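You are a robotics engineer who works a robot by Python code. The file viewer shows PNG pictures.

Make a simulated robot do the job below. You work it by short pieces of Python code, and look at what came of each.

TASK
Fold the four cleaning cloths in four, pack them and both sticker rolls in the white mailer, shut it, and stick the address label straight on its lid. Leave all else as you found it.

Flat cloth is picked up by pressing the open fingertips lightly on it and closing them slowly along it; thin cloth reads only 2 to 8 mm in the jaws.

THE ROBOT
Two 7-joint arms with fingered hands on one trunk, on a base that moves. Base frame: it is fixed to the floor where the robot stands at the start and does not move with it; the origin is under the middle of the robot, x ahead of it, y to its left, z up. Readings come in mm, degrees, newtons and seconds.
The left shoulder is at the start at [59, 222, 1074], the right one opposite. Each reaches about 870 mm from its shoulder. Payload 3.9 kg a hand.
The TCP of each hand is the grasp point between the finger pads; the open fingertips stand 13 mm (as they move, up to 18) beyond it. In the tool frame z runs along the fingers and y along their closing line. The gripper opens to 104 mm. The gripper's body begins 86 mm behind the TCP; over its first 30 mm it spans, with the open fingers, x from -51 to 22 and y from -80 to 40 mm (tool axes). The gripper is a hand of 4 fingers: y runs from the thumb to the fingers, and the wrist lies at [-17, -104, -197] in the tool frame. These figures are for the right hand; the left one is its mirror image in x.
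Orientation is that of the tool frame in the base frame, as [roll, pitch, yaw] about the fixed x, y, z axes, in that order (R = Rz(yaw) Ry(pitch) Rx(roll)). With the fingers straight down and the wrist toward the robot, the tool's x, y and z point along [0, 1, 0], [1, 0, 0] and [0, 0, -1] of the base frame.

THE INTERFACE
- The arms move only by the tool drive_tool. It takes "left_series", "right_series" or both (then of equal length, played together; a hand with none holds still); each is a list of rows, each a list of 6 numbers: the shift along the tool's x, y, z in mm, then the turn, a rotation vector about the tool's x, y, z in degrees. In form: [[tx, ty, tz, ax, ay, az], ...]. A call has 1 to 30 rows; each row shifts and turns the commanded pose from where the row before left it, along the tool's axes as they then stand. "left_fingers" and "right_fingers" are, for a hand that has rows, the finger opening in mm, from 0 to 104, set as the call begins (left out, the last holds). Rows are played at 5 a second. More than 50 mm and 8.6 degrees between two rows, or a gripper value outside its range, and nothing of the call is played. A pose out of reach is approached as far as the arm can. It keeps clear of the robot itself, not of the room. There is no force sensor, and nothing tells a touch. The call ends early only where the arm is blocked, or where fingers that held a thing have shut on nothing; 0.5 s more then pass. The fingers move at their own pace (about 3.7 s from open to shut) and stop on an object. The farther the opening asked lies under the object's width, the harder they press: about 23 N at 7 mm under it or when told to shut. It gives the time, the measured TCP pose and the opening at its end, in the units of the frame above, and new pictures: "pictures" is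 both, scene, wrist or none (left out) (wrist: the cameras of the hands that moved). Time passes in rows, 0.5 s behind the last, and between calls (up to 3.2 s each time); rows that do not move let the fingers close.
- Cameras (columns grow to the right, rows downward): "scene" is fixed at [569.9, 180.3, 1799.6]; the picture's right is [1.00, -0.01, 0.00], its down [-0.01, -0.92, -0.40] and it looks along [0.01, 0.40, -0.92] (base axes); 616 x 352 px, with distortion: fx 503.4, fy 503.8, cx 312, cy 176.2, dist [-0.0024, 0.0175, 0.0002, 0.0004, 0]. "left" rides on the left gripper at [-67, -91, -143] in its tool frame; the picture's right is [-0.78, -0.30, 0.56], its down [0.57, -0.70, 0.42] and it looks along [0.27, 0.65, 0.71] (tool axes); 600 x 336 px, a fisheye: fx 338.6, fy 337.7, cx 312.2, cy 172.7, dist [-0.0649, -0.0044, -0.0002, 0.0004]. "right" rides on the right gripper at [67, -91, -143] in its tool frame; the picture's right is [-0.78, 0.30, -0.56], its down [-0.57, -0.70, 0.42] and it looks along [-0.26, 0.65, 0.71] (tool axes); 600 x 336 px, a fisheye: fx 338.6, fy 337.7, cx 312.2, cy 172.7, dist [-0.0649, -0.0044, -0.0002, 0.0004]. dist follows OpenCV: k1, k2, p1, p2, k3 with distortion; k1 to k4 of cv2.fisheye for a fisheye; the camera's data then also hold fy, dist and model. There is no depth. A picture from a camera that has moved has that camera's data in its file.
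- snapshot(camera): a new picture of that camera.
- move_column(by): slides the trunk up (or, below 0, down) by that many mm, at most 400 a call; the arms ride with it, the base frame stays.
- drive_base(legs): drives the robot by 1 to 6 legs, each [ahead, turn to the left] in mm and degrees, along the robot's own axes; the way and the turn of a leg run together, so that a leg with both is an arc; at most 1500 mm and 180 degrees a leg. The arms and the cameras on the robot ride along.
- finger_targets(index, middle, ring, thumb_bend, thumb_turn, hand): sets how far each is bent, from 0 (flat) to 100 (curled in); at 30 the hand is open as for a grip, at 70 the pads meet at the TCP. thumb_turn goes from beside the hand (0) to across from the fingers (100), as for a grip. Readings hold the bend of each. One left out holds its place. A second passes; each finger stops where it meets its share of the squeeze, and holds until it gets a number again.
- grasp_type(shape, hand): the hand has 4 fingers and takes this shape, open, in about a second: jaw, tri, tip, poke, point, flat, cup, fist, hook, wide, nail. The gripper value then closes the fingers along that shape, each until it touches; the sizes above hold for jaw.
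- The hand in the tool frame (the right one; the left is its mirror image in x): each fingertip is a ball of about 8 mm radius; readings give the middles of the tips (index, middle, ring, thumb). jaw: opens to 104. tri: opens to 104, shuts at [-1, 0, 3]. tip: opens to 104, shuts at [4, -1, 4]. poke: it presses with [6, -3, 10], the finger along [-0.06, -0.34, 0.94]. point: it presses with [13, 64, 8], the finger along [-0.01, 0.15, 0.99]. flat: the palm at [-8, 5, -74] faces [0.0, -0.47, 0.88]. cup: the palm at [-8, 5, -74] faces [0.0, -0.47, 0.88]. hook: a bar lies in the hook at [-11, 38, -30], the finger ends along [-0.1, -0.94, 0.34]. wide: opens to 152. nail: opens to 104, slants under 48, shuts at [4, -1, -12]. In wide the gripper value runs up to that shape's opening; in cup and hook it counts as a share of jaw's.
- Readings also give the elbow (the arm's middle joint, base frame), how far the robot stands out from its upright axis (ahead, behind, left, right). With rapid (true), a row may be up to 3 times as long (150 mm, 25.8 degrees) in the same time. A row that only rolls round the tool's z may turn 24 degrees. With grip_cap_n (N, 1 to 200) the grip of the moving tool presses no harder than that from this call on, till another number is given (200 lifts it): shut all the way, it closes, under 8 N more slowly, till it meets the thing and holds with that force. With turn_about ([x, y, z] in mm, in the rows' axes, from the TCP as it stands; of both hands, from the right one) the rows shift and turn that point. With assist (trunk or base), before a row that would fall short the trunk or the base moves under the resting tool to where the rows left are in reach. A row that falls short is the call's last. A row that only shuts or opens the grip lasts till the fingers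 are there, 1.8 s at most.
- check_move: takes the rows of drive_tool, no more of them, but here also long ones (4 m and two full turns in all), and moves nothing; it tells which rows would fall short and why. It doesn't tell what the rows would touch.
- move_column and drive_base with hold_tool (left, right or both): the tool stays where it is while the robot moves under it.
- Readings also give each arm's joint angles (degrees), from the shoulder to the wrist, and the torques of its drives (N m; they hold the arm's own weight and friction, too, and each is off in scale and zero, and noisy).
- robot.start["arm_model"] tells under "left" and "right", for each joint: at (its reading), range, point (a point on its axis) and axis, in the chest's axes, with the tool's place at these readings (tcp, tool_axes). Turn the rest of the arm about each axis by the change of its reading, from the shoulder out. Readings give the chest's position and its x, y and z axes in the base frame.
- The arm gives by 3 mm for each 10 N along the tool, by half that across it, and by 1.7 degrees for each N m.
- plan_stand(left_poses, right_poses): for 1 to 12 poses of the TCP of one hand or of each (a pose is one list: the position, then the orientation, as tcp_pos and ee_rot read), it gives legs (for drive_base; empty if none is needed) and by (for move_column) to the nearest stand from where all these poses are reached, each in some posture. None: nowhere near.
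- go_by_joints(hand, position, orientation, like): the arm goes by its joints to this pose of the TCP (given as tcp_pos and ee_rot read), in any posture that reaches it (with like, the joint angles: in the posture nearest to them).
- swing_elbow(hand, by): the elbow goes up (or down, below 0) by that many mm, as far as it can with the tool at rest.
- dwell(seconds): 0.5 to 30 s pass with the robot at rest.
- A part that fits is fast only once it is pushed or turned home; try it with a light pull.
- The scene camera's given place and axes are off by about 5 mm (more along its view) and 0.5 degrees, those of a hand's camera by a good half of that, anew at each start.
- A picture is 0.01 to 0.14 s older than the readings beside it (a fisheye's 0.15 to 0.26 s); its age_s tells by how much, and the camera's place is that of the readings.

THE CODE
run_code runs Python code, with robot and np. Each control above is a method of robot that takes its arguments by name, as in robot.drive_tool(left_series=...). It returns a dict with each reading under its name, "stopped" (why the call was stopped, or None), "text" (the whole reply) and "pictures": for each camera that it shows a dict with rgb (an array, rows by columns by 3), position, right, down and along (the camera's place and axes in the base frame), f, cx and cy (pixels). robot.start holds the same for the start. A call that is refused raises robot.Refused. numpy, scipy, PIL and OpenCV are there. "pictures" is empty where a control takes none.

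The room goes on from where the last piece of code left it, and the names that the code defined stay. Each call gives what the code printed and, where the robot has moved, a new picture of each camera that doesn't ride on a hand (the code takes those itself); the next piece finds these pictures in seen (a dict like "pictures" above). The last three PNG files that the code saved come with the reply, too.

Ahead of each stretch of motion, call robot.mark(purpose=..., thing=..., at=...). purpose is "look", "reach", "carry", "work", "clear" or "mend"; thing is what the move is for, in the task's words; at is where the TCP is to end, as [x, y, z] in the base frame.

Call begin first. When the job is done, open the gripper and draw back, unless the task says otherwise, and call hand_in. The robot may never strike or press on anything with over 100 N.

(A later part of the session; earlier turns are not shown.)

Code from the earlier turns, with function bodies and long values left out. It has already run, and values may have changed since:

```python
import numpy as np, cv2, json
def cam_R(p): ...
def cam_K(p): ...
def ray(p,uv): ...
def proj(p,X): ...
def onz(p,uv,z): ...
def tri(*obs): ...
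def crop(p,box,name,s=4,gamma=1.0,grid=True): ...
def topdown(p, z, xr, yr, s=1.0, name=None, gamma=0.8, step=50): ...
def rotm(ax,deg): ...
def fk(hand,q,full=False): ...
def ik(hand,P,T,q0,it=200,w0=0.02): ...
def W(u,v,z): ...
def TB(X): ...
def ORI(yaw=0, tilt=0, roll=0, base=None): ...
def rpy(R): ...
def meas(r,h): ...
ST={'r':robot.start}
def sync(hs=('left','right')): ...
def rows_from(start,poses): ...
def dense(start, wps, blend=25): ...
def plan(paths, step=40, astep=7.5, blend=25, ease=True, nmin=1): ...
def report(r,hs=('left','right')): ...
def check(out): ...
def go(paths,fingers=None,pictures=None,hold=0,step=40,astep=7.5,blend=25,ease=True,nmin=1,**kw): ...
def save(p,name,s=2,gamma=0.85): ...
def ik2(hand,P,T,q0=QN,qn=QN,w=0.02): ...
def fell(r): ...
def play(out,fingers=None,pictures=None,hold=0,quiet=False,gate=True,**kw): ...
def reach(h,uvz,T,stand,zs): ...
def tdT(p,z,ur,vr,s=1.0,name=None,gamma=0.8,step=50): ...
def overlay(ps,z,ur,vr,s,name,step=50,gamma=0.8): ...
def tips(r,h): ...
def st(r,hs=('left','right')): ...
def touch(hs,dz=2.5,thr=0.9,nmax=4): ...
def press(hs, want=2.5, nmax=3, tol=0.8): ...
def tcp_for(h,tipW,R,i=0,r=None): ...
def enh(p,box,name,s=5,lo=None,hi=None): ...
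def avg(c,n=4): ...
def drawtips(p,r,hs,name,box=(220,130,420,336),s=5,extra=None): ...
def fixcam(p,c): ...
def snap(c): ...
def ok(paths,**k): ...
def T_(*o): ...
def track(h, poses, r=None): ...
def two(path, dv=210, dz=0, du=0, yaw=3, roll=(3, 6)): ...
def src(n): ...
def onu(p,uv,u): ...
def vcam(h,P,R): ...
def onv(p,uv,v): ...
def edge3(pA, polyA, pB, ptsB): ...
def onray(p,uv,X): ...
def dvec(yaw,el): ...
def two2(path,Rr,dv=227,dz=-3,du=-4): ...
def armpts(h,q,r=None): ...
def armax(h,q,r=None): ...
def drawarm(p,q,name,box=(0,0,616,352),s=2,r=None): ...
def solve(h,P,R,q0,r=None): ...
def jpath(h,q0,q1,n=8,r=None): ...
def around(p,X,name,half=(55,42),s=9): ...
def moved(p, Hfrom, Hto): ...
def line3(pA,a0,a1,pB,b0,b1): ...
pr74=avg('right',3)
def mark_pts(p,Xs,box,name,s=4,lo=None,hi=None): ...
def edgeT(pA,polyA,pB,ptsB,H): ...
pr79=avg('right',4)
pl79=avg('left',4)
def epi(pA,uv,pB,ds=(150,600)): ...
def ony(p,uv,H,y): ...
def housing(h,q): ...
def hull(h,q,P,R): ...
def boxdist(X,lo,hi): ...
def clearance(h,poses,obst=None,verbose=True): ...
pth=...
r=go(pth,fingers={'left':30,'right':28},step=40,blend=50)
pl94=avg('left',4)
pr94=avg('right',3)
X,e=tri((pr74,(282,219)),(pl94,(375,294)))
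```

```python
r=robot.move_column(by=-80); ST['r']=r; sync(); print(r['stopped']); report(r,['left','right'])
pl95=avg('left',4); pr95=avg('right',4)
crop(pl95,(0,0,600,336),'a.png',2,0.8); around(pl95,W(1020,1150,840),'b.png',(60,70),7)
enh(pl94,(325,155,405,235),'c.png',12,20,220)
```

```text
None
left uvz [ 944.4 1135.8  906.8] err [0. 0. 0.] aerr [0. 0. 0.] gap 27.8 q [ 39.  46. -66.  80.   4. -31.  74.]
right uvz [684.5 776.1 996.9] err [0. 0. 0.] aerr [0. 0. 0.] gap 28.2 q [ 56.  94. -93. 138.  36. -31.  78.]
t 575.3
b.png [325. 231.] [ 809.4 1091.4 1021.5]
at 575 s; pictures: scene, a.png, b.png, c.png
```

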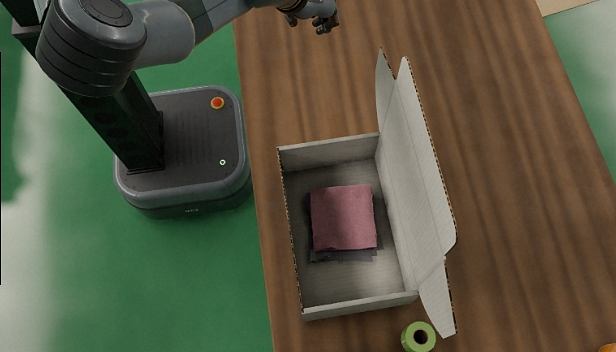

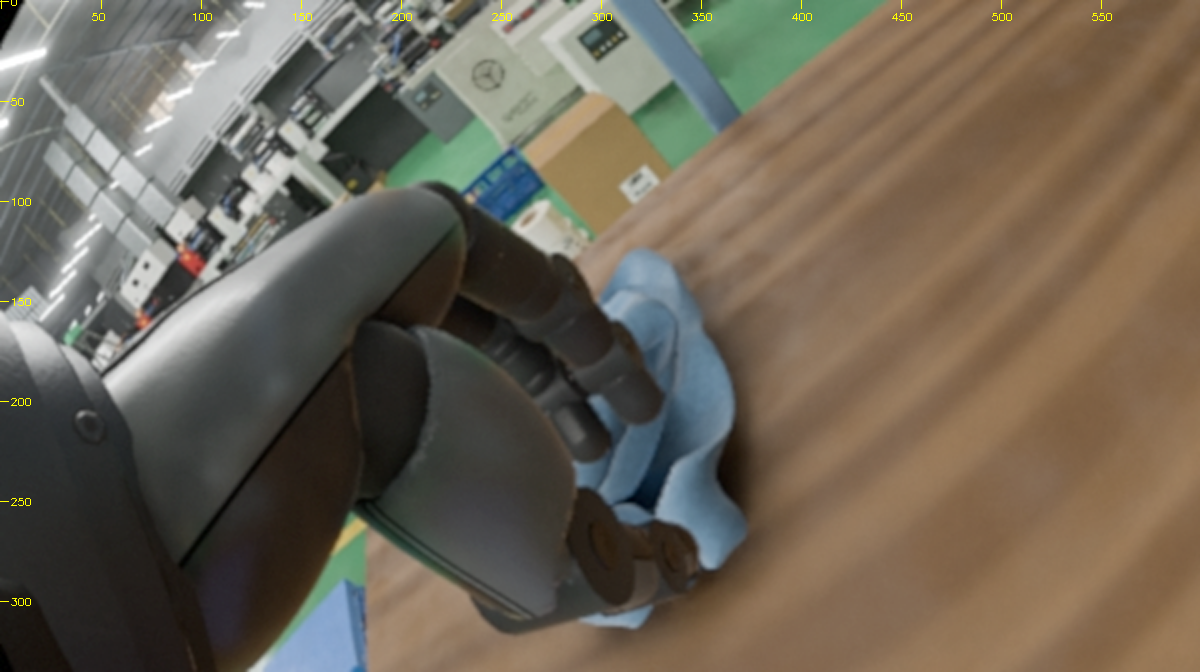

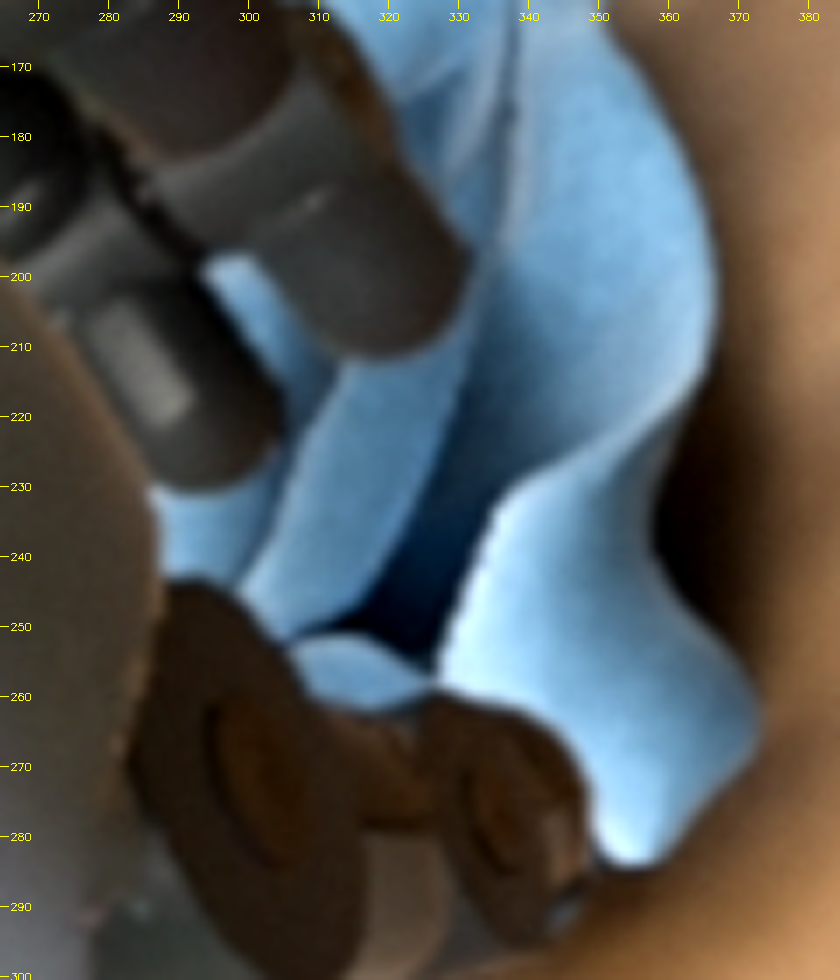

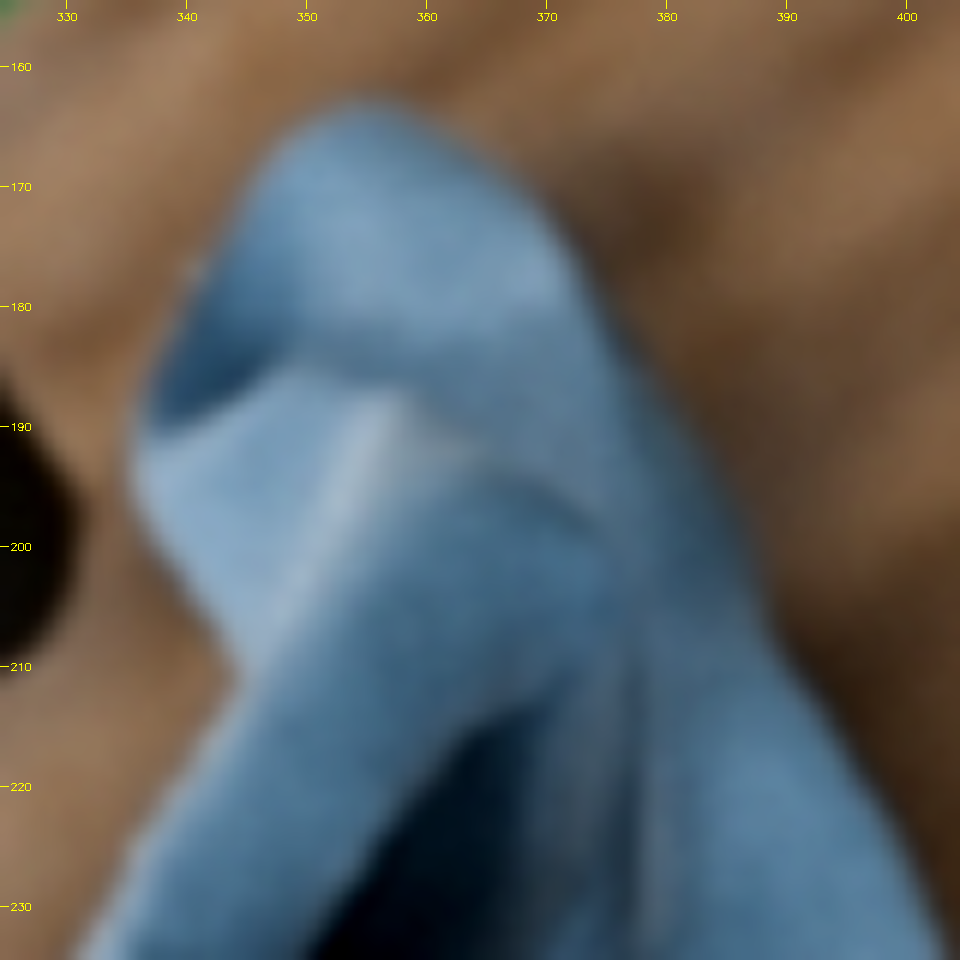

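```python
P3=[]
for nm,a,b in [('corner',(374.8,294),(327,258)),('top bend',(382,272),(336,232.5)),('mid',(394,265),(351,223)),('hem low',(403,257),(364,214)),('hem',(404.5,243),(366.5,199)),('hem2',(388,208),(347,160)),('hem3',(372,174),(337,134)),('tip',(355,163),(321,124)),('foot L',(399,315),(356,284.5)),('foot R',(413,298),(373,264)),('arch',(399.5,273),(357.5,237)),('humpM top',(362,288),(313,251)),('ridge low',(364,283),(316,247))]:
    X,e=tri((pl94,a),(pl95,b)); P3.append(X); print(nm,TB(X),e)
print(np.cumsum([np.linalg.norm(P3[i+1]-P3[i]) for i in range(7)]).round())
```

```text
corner [ 993.  1159.9  840.1] [[0.7, -0.9], [-0.8, 1.1]]
top bend [1007.2 1142.6  842.3] [[0.5, -0.6], [-0.6, 0.7]]
mid [1005.2 1128.7  841.6] [[0.9, -0.9], [-1.1, 1.1]]
hem low [1011.  1117.4  834.6] [[1.3, -1.1], [-1.5, 1.4]]
hem [1024.6 1108.3  833.3] [[1.1, -0.9], [-1.3, 1.1]]
hem2 [1059.5 1098.9  852.9] [[0.7, -0.6], [-0.9, 0.7]]
hem3 [1152.9 1088.6  826.5] [[0.1, -0.1], [-0.1, 0.1]]
tip [1188.5 1095.4  832.4] [[0.4, -0.4], [-0.5, 0.4]]
foot L [ 965.5 1153.6  825. ] [[0.7, -0.9], [-0.9, 1.1]]
foot R [ 970.8 1133.9  825.7] [[0.6, -0.7], [-0.8, 0.9]]
arch [1004.7 1132.2  825.4] [[-0.0, 0.1], [0.1, -0.0]]
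humpM top [1006.2 1167.1  843.5] [[0.7, -0.9], [-0.9, 1.1]]
ridge low [1013.4 1164.8  838.4] [[0.4, -0.5], [-0.5, 0.6]]
[ 22.  36.  51.  67. 109. 206. 243.]
at 575 s; pictures: none, as the robot has not moved
```

```python
Rg=ORI(-5,1,0)
pth={'left':[(W(968,1141,885),ORI(-6,4,0)),(W(975,1141,860),Rg)]}
print(ok({'left':pth['left']+[(W(975,1141,834),Rg)]}))
r=go(pth,fingers={'left':70},step=12,astep=4,nmin=7)
pl96=avg('left',4); drawtips(pl96,r,['left'],'a.png',(250,140,430,336),5); print(tips(r,'left'))
```

```text
ok
left uvz [ 975.2 1140.7  859.2] err [ 0.2 -0.3 -0.8] aerr [-0.1  0.   0.1] gap 70.6 q [ 51.  35. -76.  60.  36. -34.  58.]
t 577.0
[[1016.5 1126.1  855.9]
 [1017.7 1148.6  856.4]
 [1020.5 1169.9  858.7]
 [ 931.3 1143.7  855.1]]
at 577 s; pictures: scene, a.png
```

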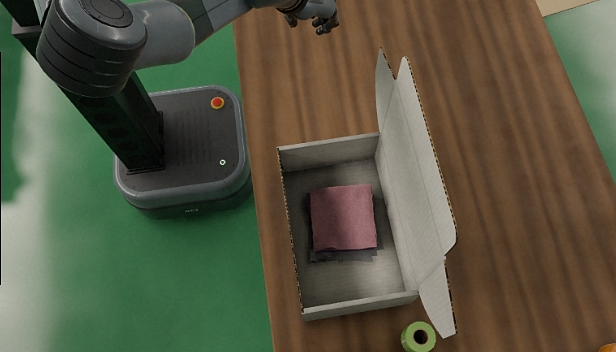

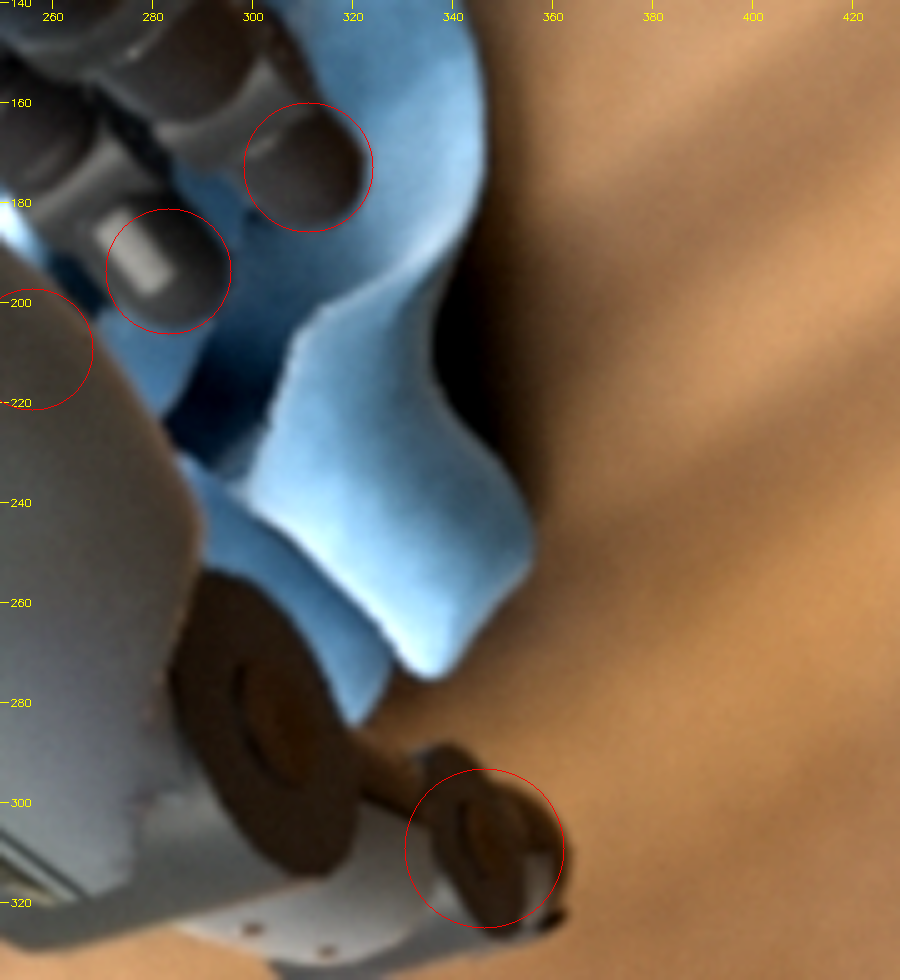

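```python
r=go({'left':[(W(977,1141,836),Rg)]},step=10,nmin=3,quiet=True); st(r,['left'])
r=play({'left':[]},fingers={'left':0},hold=13); st(r,['left'])
pl97=avg('left',3); enh(pl97,(250,140,430,336),'a.png',5)
```

```text
left err [ 0.4  0.1 -0.7] tipz [832.  832.5 834.8 831.2] gap 70.6 tq [17.21, 4.33, 5.97, 2.02, -0.92, 0.57, -0.01] bend [43.0, 43.0, 43.0, 43.0, 99.0]
left uvz [ 977.5 1140.9  835.4] err [ 0.5 -0.1 -0.6] aerr [-0.1  0.   0.1] gap 0.0 q [ 51.  30. -76.  52.  36. -30.  56.]
t 583.6
left err [ 0.5 -0.1 -0.6] tipz [831.1 829.6 834.6 830.7] gap 0.0 tq [16.97, 4.74, 5.66, 2.43, -0.84, 0.5, 0.03] bend [70.0, 71.0, 72.0, 70.0, 100.0]
at 584 s; pictures: scene, a.png
```

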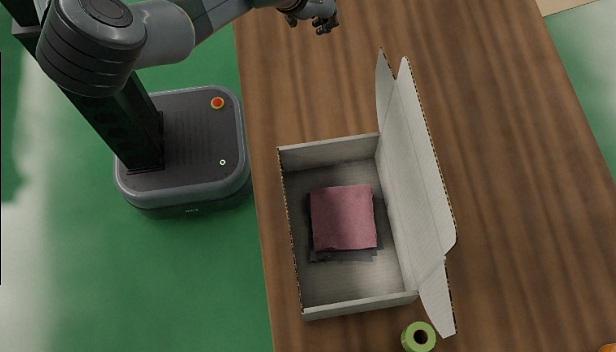

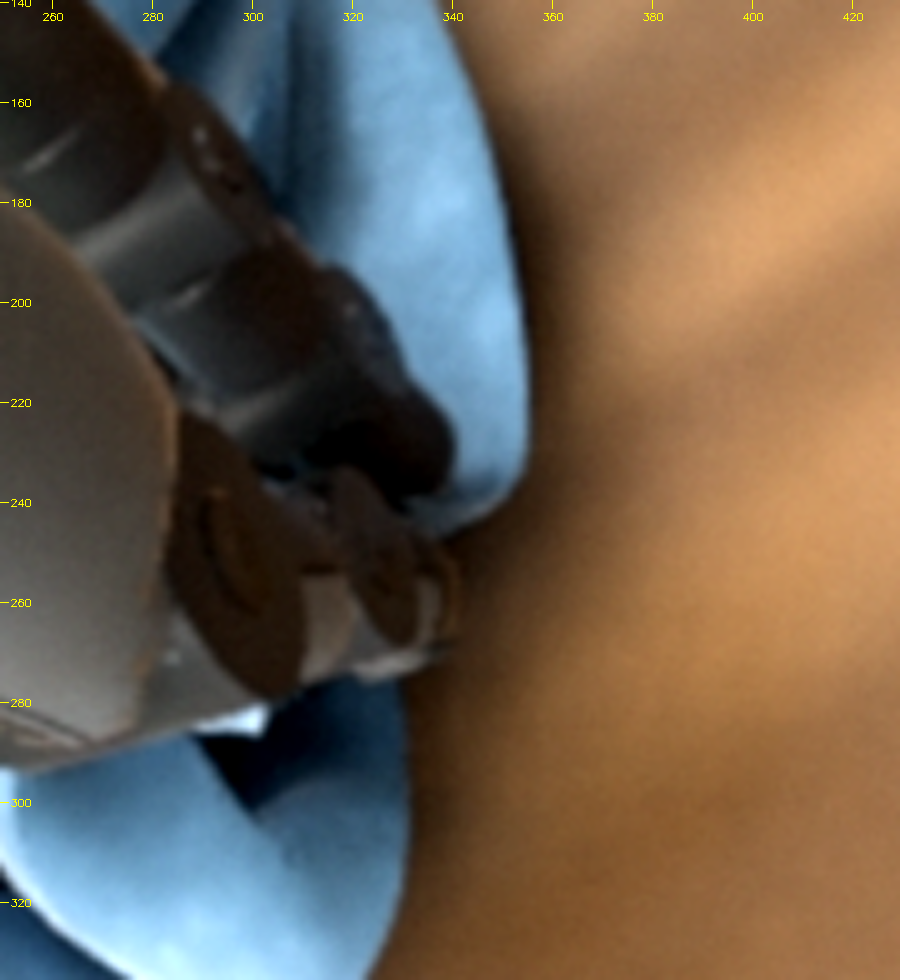

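```python
robot.mark(purpose='carry',thing='blue cloth',at=list(map(float,W(760,1000,1160))))
r=robot.move_column(by=80); ST['r']=r; sync(); print(r['stopped']); report(r,['left','right'])
pl98=avg('left',3); pr98=avg('right',3)
crop(pl98,(0,0,600,336),'a.png',2,0.8); around(pr98,W(1000,1150,870),'b.png',(80,50),7)
```

```text
None
left uvz [ 977.4 1140.9  914. ] err [0. 0. 0.] aerr [0. 0. 0.] gap 0.0 q [ 52.  31. -78.  52.  36. -30.  58.]
right uvz [ 685.4  775.4 1075.1] err [0. 0. 0.] aerr [0. 0. 0.] gap 28.2 q [ 56.  94. -94. 138.  35. -31.  78.]
t 585.1
b.png [204.   7.] [ 614.3  788.6 1242.4]
at 585 s; pictures: scene, a.png, b.png
```

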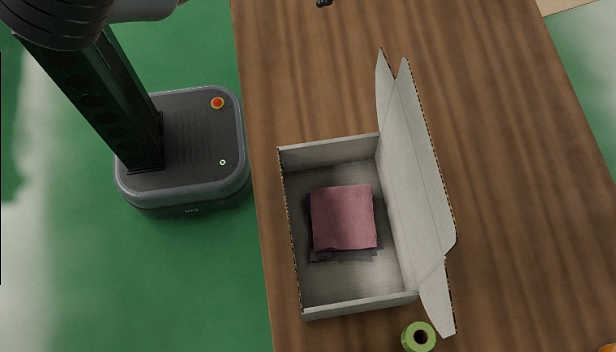

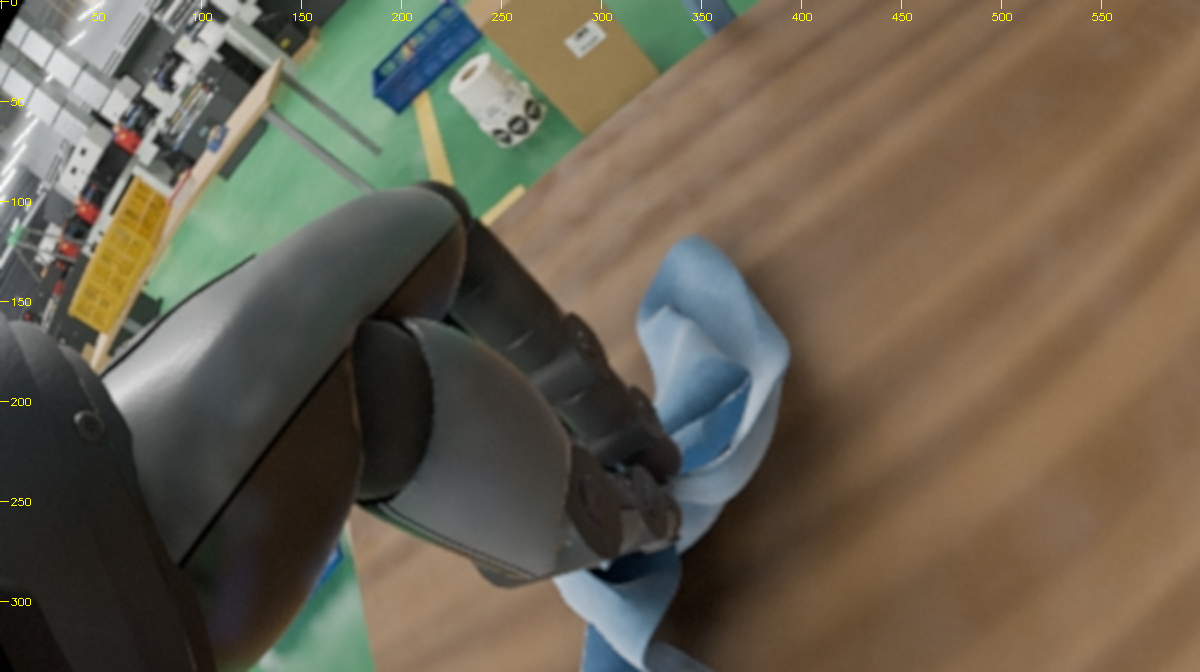

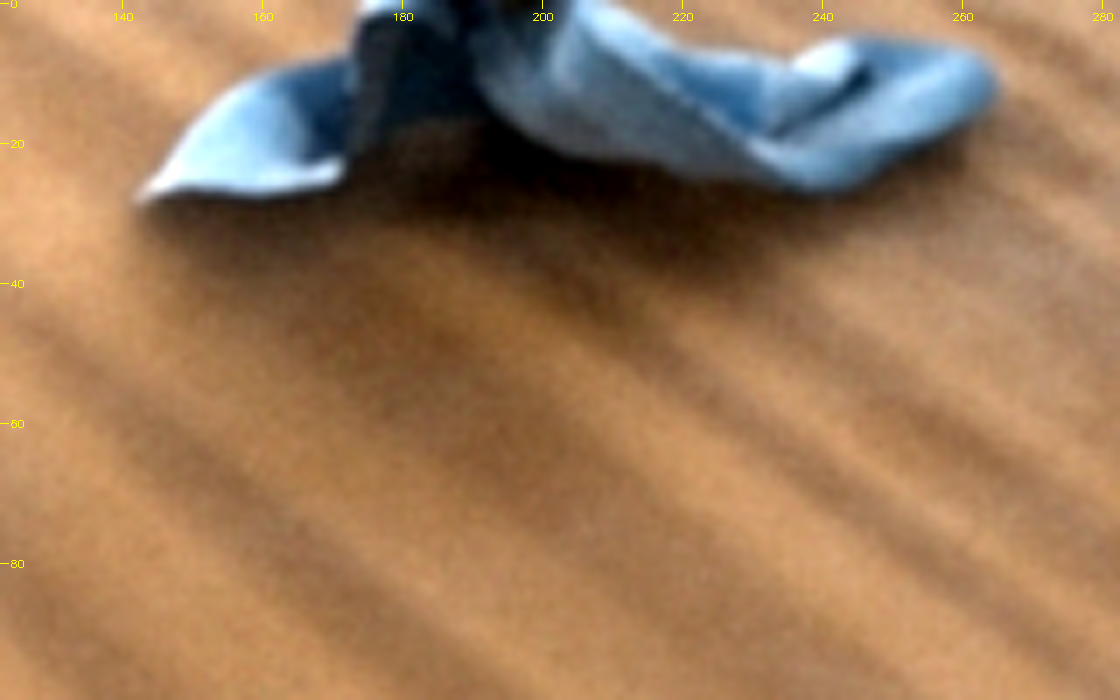

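```python
r=robot.swing_elbow(hand='right',by=-220); ST['r']=r; print(r['stopped']); report(r,['right']); print(TB(np.array(r['right_elbow'])))
pth={'left':[(W(930,1110,1090),ORI(-4,0,-1)),(W(760,1000,1160),ORI(0,-6,-4))],
     'right':[(W(680,785,1020),ORI(14,-4,42)),(W(675,800,965),ORI(15,0,72))]}
pn=plan(pth,step=28,astep=6.5,blend=60); print(ok(pth)); qq=clearance('right',pn['right'])
```

```text
None
right uvz [ 685.   775.8 1075.6] err [-0.5  0.4  0.5] aerr [ 0.  -0.1 -0.2] gap 28.2 q [ -6.  52. -19. 136.  42. -69.  38.]
t 587.6
[ 320.6  522.3 1224. ]
ok
right {'lid': (115, 14, 10), 'dustL': (85, 9, 14), 'dustR': (360, 10, 4), 'front': (29, 14, 4), 'wallL': (25, 14, 4), 'wallR': (320, 14, 4), 'table': (100, 14, 18)} end q [ -9.  31.  -6.  91. 109. -63. -16.   0.   0.]
at 588 s; pictures: scene
```

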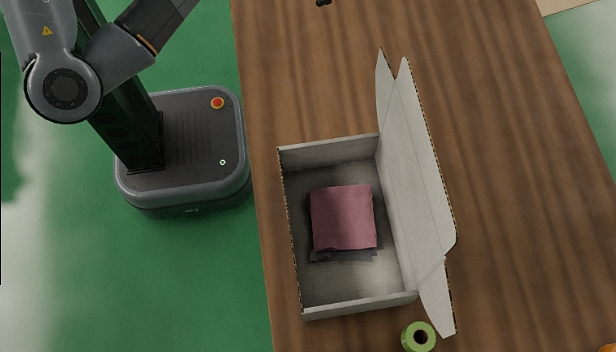

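```python
r=play(pn,hold=3)
pl99=avg('left',3); pr99=avg('right',3); HL99=meas(r,'left')
crop(pl99,(0,0,600,336),'a.png',2,0.8); enh(pr99,(50,0,360,300),'b.png',3)
```

```text
left uvz [ 759.8 1000.2 1161.5] err [-0.2  0.2  1.5] aerr [-0.   0.1 -0.2] gap 0.0 q [ 57.  53. -67. 128.  42. -84.  88.]
right uvz [675.4 800.2 966.3] err [0.4 0.2 1.3] aerr [-0.2 -0.4  0. ] gap 28.2 q [ -9.  31.  -6.  91. 109. -62. -16.]
t 591.3
at 592 s; pictures: scene, a.png, b.png
```

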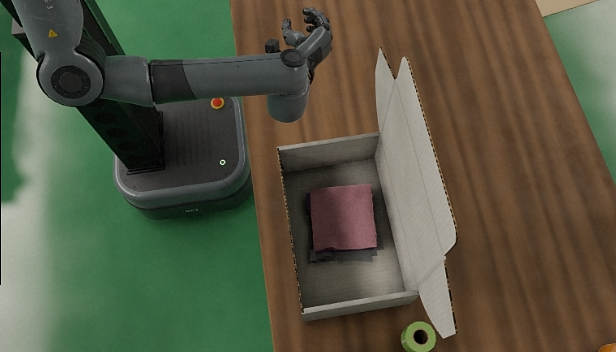

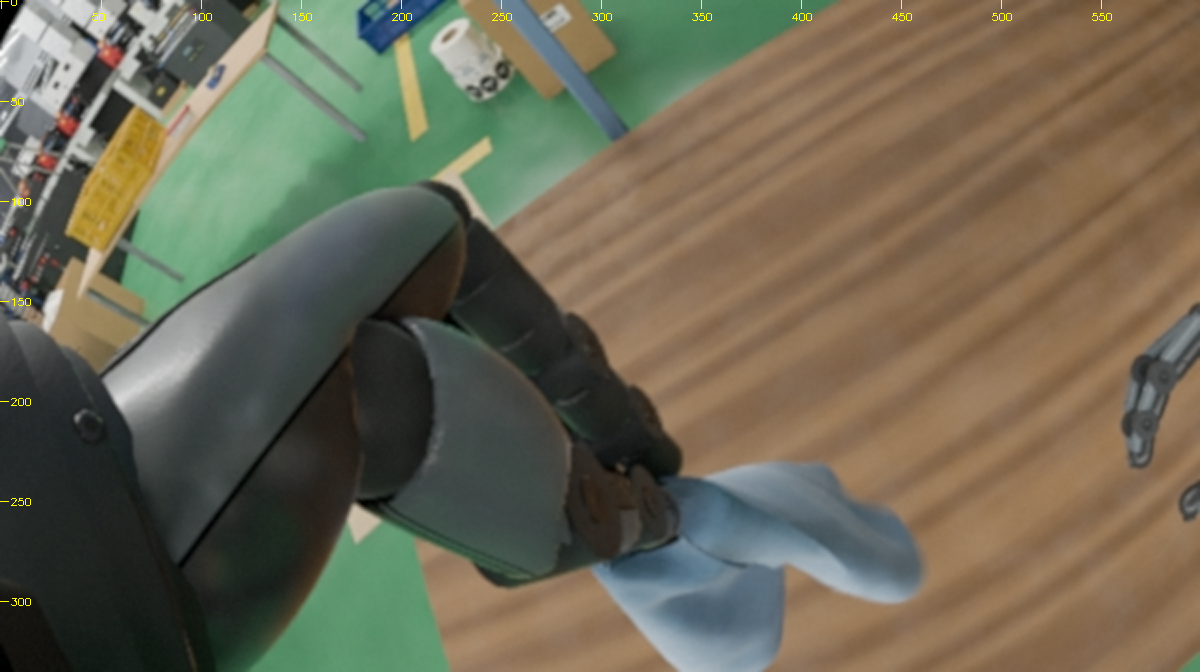

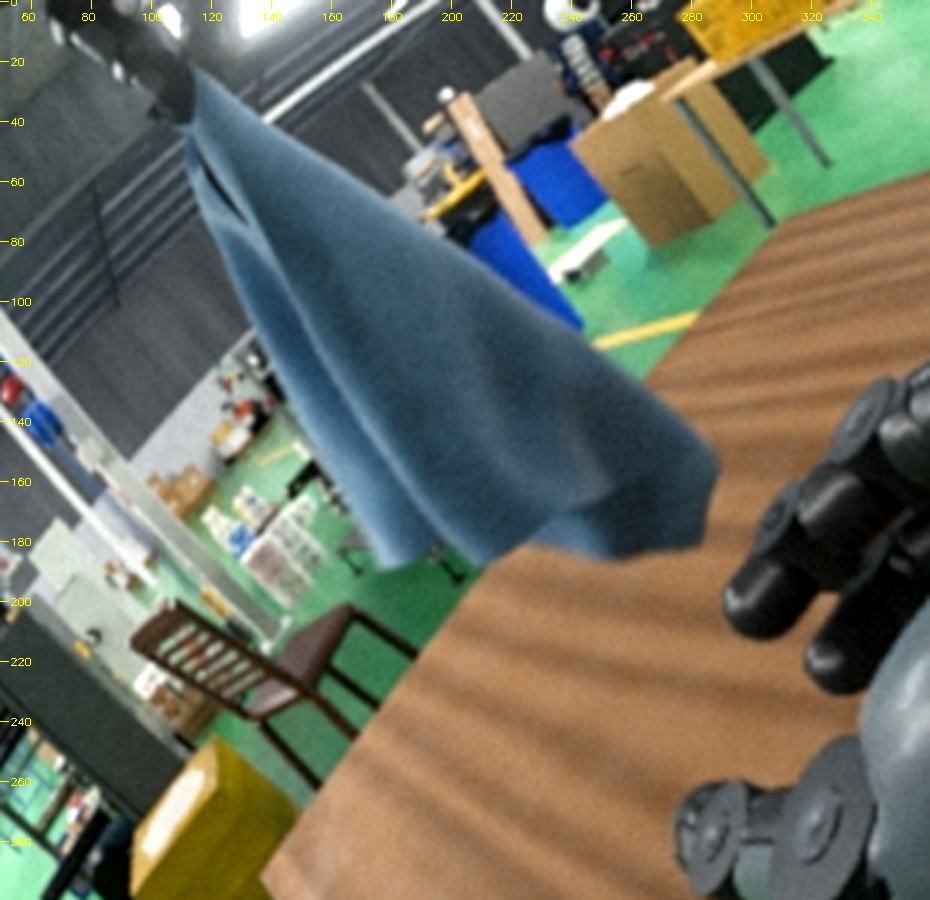

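```python
pl100=avg('left',4); pr100=avg('right',4)
enh(pl100,(280,210,480,336),'a.png',6,40,200); enh(pr100,(150,90,310,210),'b.png',7,20,170)
PL=HL99[0]
for nm,uv in [('corner',(283,182)),('bump',(289,153)),('lobe',(255,187)),('lobe2',(212,187)),('lobe3',(180,188))]:
    print(nm,[(list(map(int,onv(pr100,uv,v)[0].round())),round(np.linalg.norm(W(*onv(pr100,uv,v)[0])-PL))) for v in (940,970,1000,1030,1060)])
```

```text
corner [([756, 940, 921], 248), ([772, 970, 904], 260), ([787, 1000, 887], 276), ([802, 1030, 870], 296), ([817, 1060, 853], 319)]
bump [([784, 940, 935], 236), ([802, 970, 920], 248), ([820, 1000, 904], 264), ([838, 1030, 889], 285), ([857, 1060, 874], 310)]
lobe [([730, 940, 943], 229), ([743, 970, 928], 236), ([755, 1000, 914], 248), ([767, 1030, 900], 264), ([780, 1060, 885], 283)]
lobe2 [([700, 940, 977], 203), ([709, 970, 966], 204), ([718, 1000, 956], 210), ([727, 1030, 945], 221), ([736, 1060, 934], 236)]
lobe3 [([679, 940, 1000], 191), ([686, 970, 992], 188), ([692, 1000, 983], 190), ([699, 1030, 975], 198), ([706, 1060, 967], 211)]
at 595 s; pictures: a.png, b.png
```

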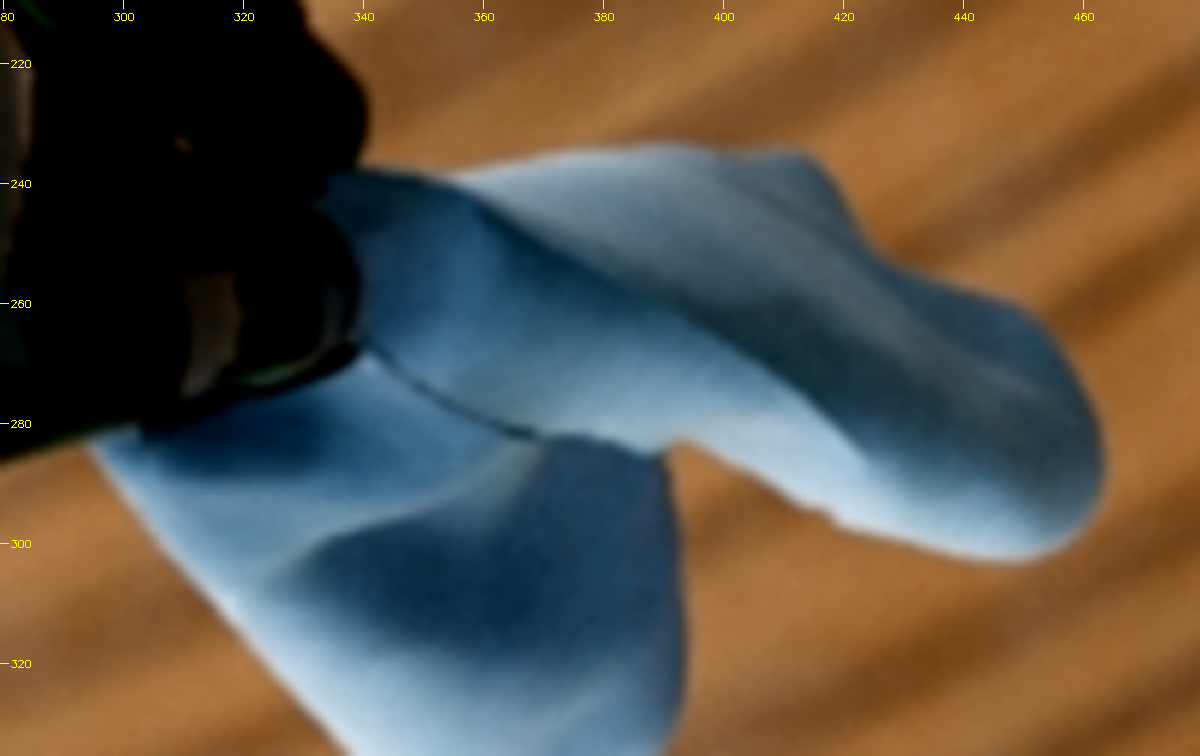

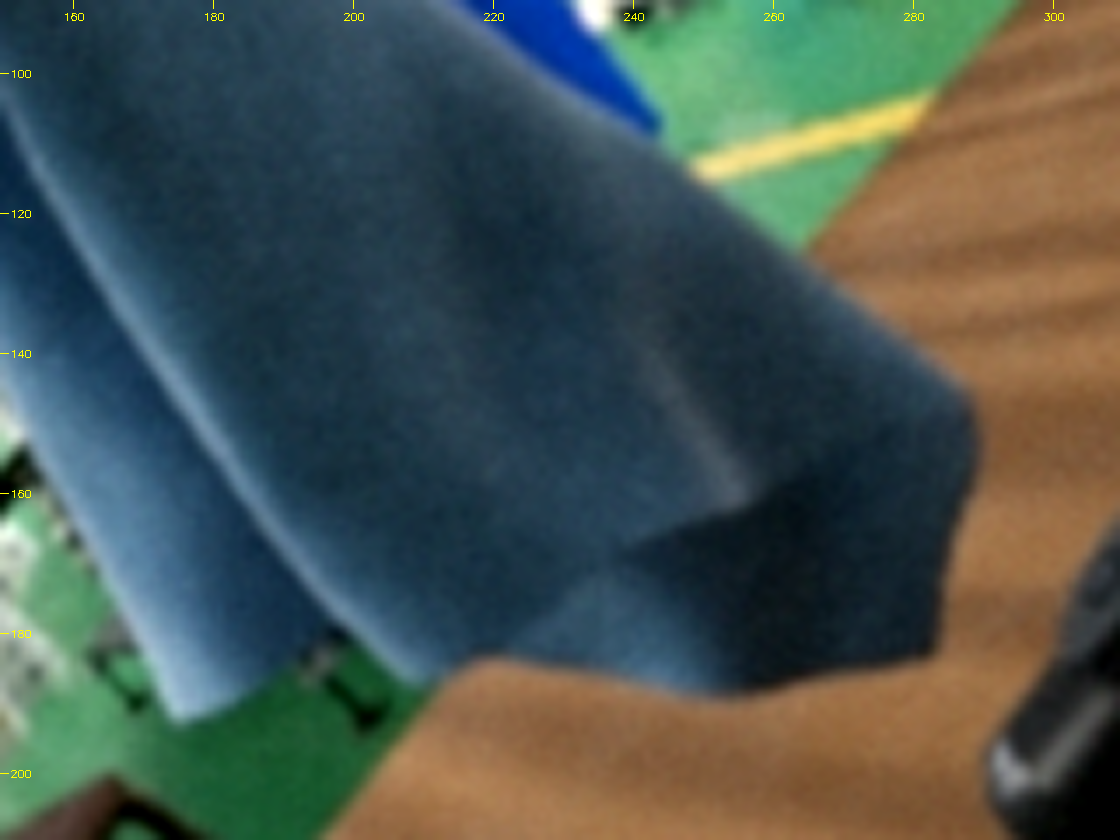

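```python
robot.mark(purpose='work',thing='blue cloth',at=list(map(float,W(760,1000,1160))))
pth={'left':[(W(760,1000,1160),ORI(-60,-6,-4))]}
print(ok(pth))
r=go(pth,astep=6,hold=3)
pl101=avg('left',3); pr101=avg('right',4); HL101=meas(r,'left')
enh(pl101,(280,210,480,336),'a.png',6,40,200); enh(pr101,(100,20,320,240),'b.png',5,10,170)
```

```text
ok
left uvz [ 760.2 1000.4 1161.6] err [0.2 0.4 1.6] aerr [-0.1 -0.  -0. ] gap 0.0 q [ 61.  60. -64. 121.  76. -58.  15.]
t 598.7
at 599 s; pictures: scene, a.png, b.png
```

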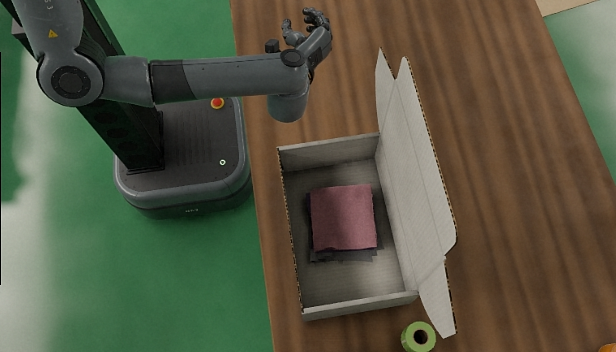

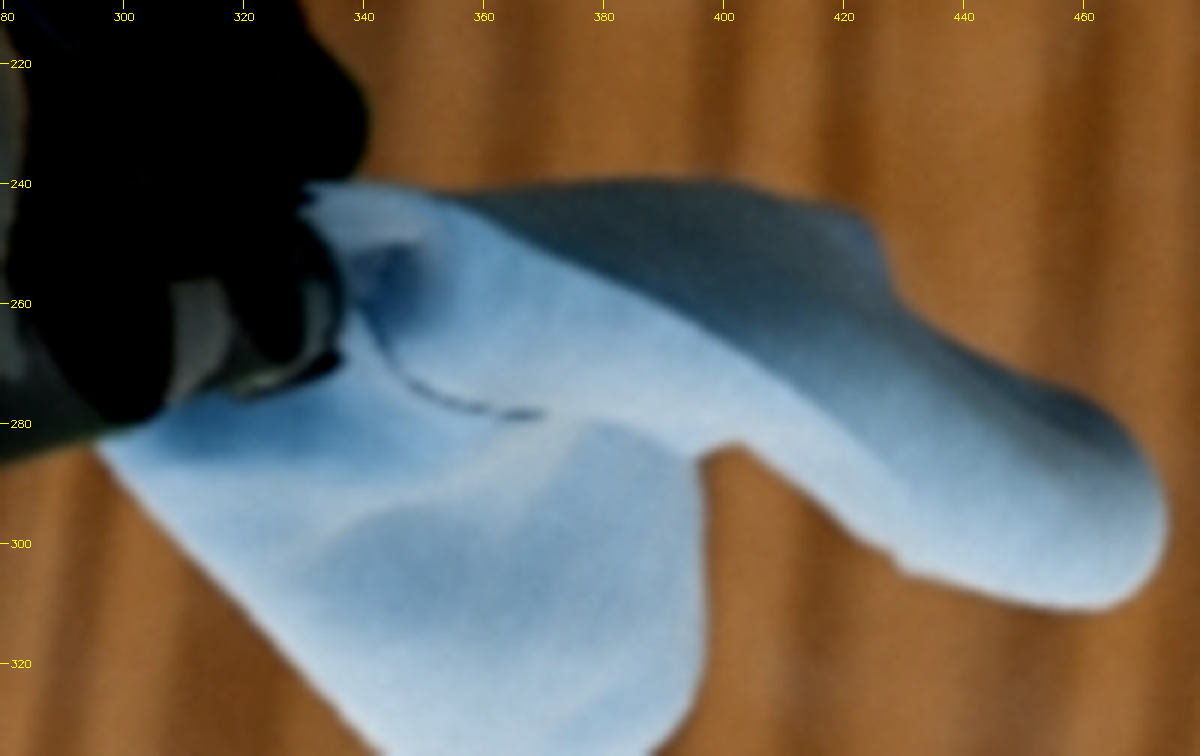

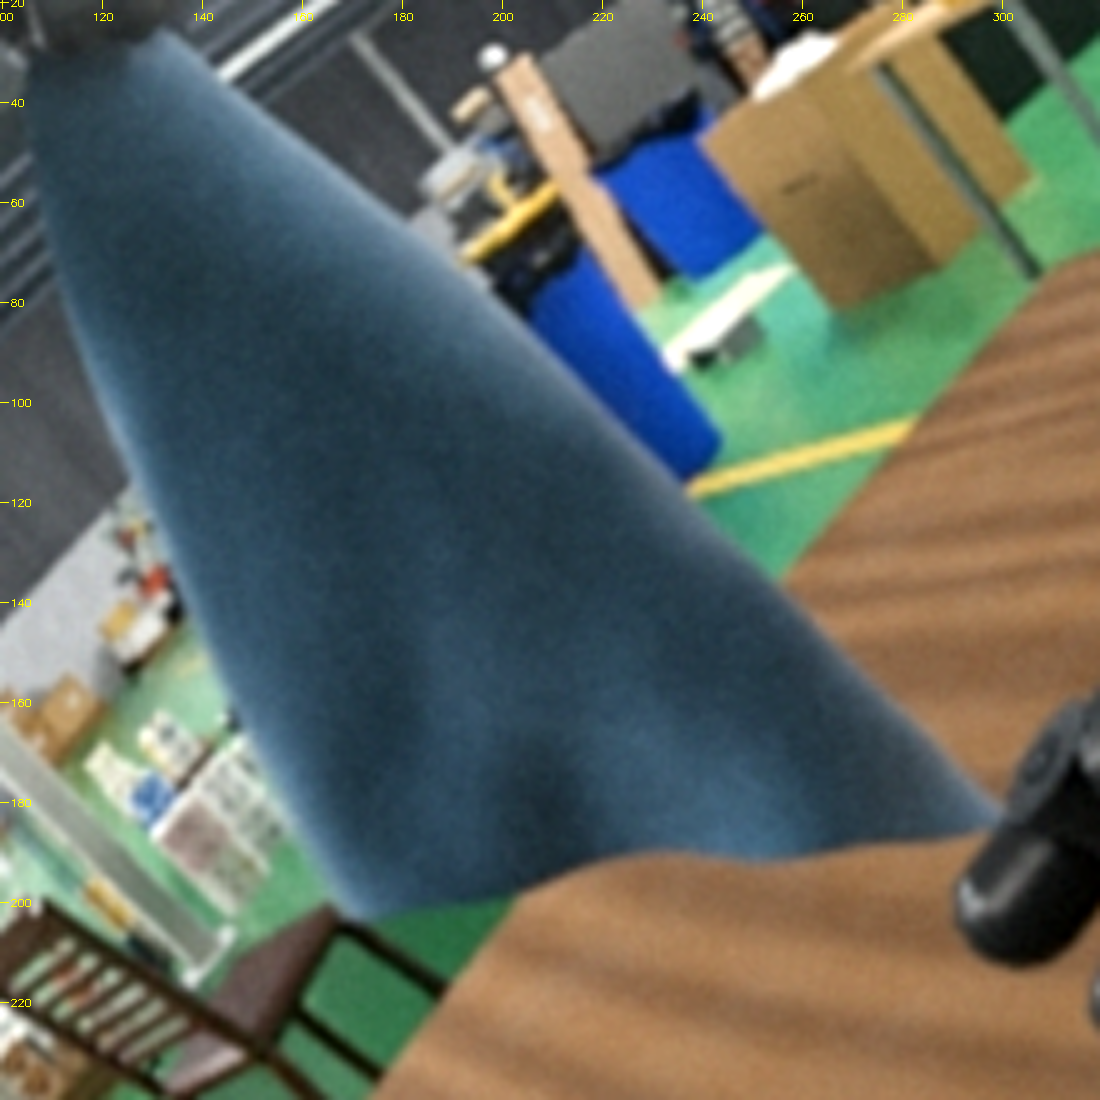

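```python
p100m=moved(pr100,HL99,HL101)
for uv in [(300,184),(304,186),(308,187)]:
    T_((p100m,(283,183)),(pr101,uv)); T_((p100m,(289,150)),(pr101,uv))
T_((pr100,(283,183)),(pl100,(413,235))); T_((pr100,(289,150)),(pl100,(413,235))); T_((pr100,(283,183)),(pl100,(452,262)))
T_((pr101,(300,184)),(pl101,(424,245))); T_((pr101,(172,202)),(pl101,(470,305))); T_((pr101,(252,191)),(pl101,(460,276)))
pr102=avg('right',4); pl102=avg('left',3); enh(pr102,(220,130,340,230),'b.png',9,10,170)
```

```text
[790.8 978.3 878.3] [[-0.2, -0.2], [0.2, 0.3]] dist to right 230 to left 286
[772.6 942.9 908.4] [[5.0, 2.9], [-3.4, -5.6]] dist to right 182 to left 260
[793.3 977.8 874.6] [[1.2, 0.7], [-0.7, -1.3]] dist to right 232 to left 290
[774.6 942.1 905.6] [[6.5, 3.6], [-4.5, -7.2]] dist to right 184 to left 263
[796.8 977.5 871. ] [[2.4, 1.3], [-1.5, -2.6]] dist to right 235 to left 294
[777.3 941.3 902.8] [[7.6, 4.1], [-5.3, -8.4]] dist to right 185 to left 266
[793.5 976.2 901.2] [[8.1, -13.4], [2.9, 13.9]] dist to right 222 to left 264
[805.  969.7 922. ] [[0.2, -0.3], [0.0, 0.3]] dist to right 218 to left 246
[753.6 943.5 918.4] [[-2.0, 2.6], [-0.3, -2.8]] dist to right 170 to left 250
[758.8 947.  898.2] [[-7.0, 10.4], [-9.4, -3.7]] dist to right 182 to left 269
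[ 681.2 1032.7  971.8] [[0.1, -0.2], [0.2, 0.0]] dist to right 233 to left 208
[719.1 988.9 921.1] [[-13.7, 16.5], [-18.2, -5.7]] dist to right 199 to left 244
at 601 s; pictures: b.png
```

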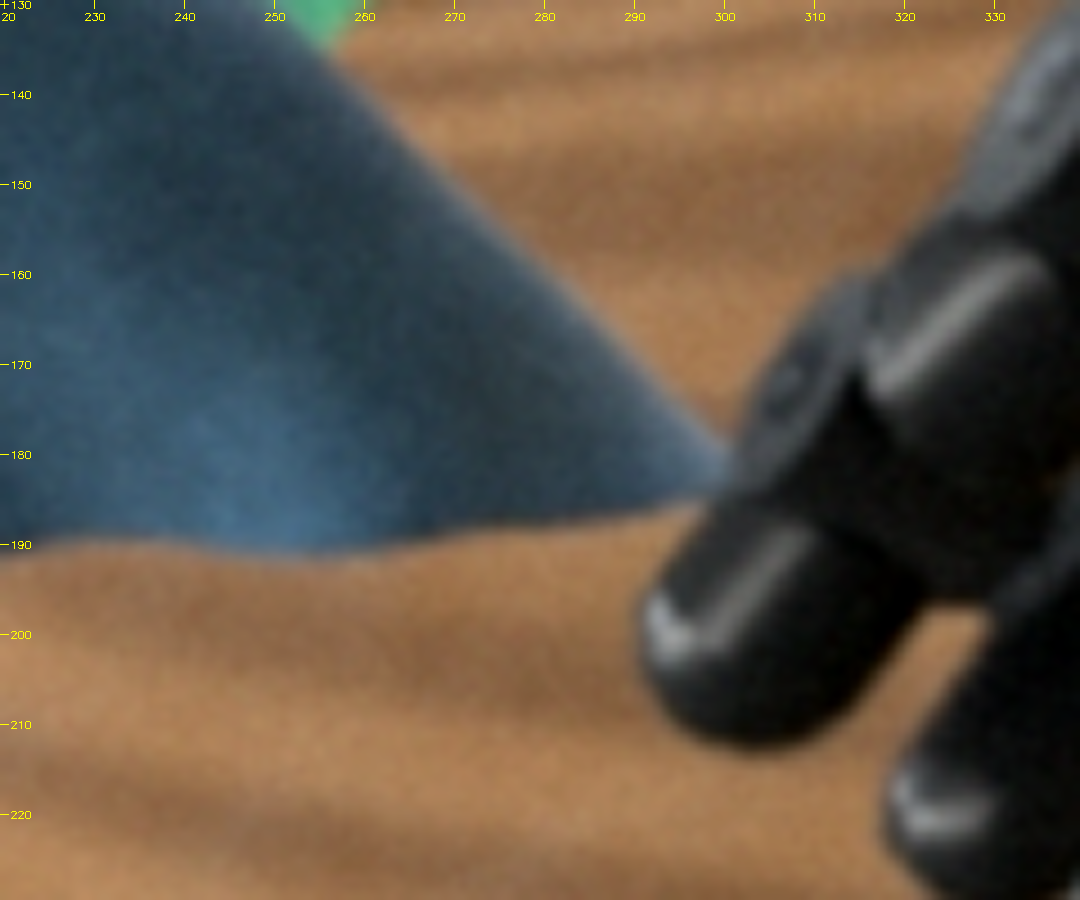

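```python
print('now'); edge3(pr102,[(168,199),(174,203),(200,199),(228,190),(252,191),(272,188),(298,185),(304,183)],pl102,[(405,240),(424,245),(429,258),(445,272),(460,276),(472,290),(468,308)])
print('yaw0'); edge3(pr100,[(175,192),(196,180),(210,187),(220,183),(252,189),(283,183),(285,168),(289,152),(286,144)],pl100,[(400,235),(413,235),(425,250),(440,258),(452,262),(463,285),(450,303),(418,296),(392,283)])
enh(pl102,(380,225,490,325),'a.png',9,40,200)
print(proj(pl102,W(791,978,878)))
```

```text
now
(405, 240) [300. 184.] [771.6 945.  899.6] [[-0.0, 0.1], [-0.1, -0.0]]
(424, 245) [261. 190.] [741.1 958.3 926.6] [[0.1, -0.1], [0.1, 0.0]]
(429, 258) [245. 191.] [733.5 975.3 932.9] [[0.0, -0.0], [0.0, -0.0]]
(445, 272) [214. 195.] [711.9 994.6 950.8] [[-0.0, 0.0], [-0.0, -0.0]]
(460, 276) [195. 200.] [ 694.3 1001.   962.2] [[-0.1, 0.1], [-0.1, -0.0]]
(472, 290) [175. 203.] [ 680.  1017.3  972.7] [[0.1, -0.1], [0.1, 0.0]]
(468, 308) [175. 203.] [ 683.3 1035.7  967.4] [[0.0, -0.1], [0.1, 0.0]]
yaw0
(400, 235) [286. 145.] [814.5 983.5 921.6] [[0.0, 0.0], [-0.0, -0.1]]
(413, 235) [287. 148.] [804.4 969.2 925.7] [[-0.1, 0.1], [-0.0, -0.2]]
(425, 250) [285. 169.] [782.5 966.3 913.7] [[0.1, -0.2], [0.0, 0.1]]
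(440, 258) [283. 182.] [764.  955.  912.3] [[-0.0, 0.1], [-0.0, -0.1]]
(452, 262) [274. 185.] [749.2 944.7 925. ] [[0.1, -0.1], [0.0, 0.1]]
(463, 285) [228. 184.] [714.7 946.2 964.2] [[-0.0, 0.0], [0.0, -0.0]]
(450, 303) [205. 184.] [704.6 965.9 975.7] [[-0.0, 0.0], [0.0, -0.0]]
(418, 296) [229. 185.] [732.7 995.7 943.2] [[0.0, 0.0], [0.0, -0.0]]
(392, 283) [261. 187.] [ 771.2 1024.7  895. ] [[0.2, -0.2], [0.0, 0.2]]
[[393.3 267.4]]
at 601 s; pictures: a.png
```

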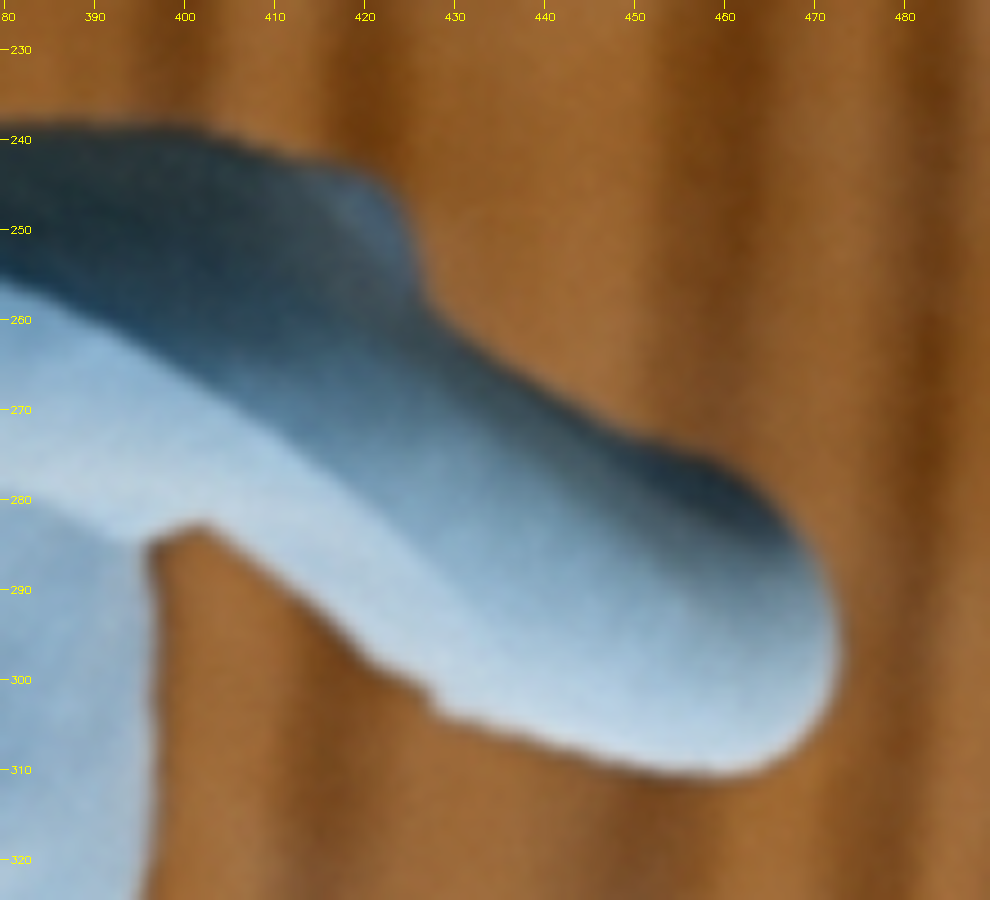

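```python
robot.mark(purpose='reach',thing='blue cloth',at=list(map(float,W(785,985,1025))))
pth={'left':[(W(760,1000,1290),ORI(-60,-6,-4))],'right':[(W(730,845,985),ORI(2,0,90))]}
pn=plan(pth,step=22,astep=6); print(ok(pth)); print(track('left',pn['left'])[-1].round()); qq=clearance('right',pn['right'])
```

```text
ok
[ 72.  63. -54. 121.  92. -69.  16.   0.   0.]
right {'lid': (114, 2, 10), 'dustL': (90, 6, 10), 'dustR': (362, 0, 10), 'front': (29, 0, 4), 'wallL': (26, 0, 4), 'wallR': (324, 0, 4), 'table': (71, 6, 4)} end q [ -6.  19.  -3.  83. 118. -58. -16.   0.   0.]
at 601 s; pictures: scene
```

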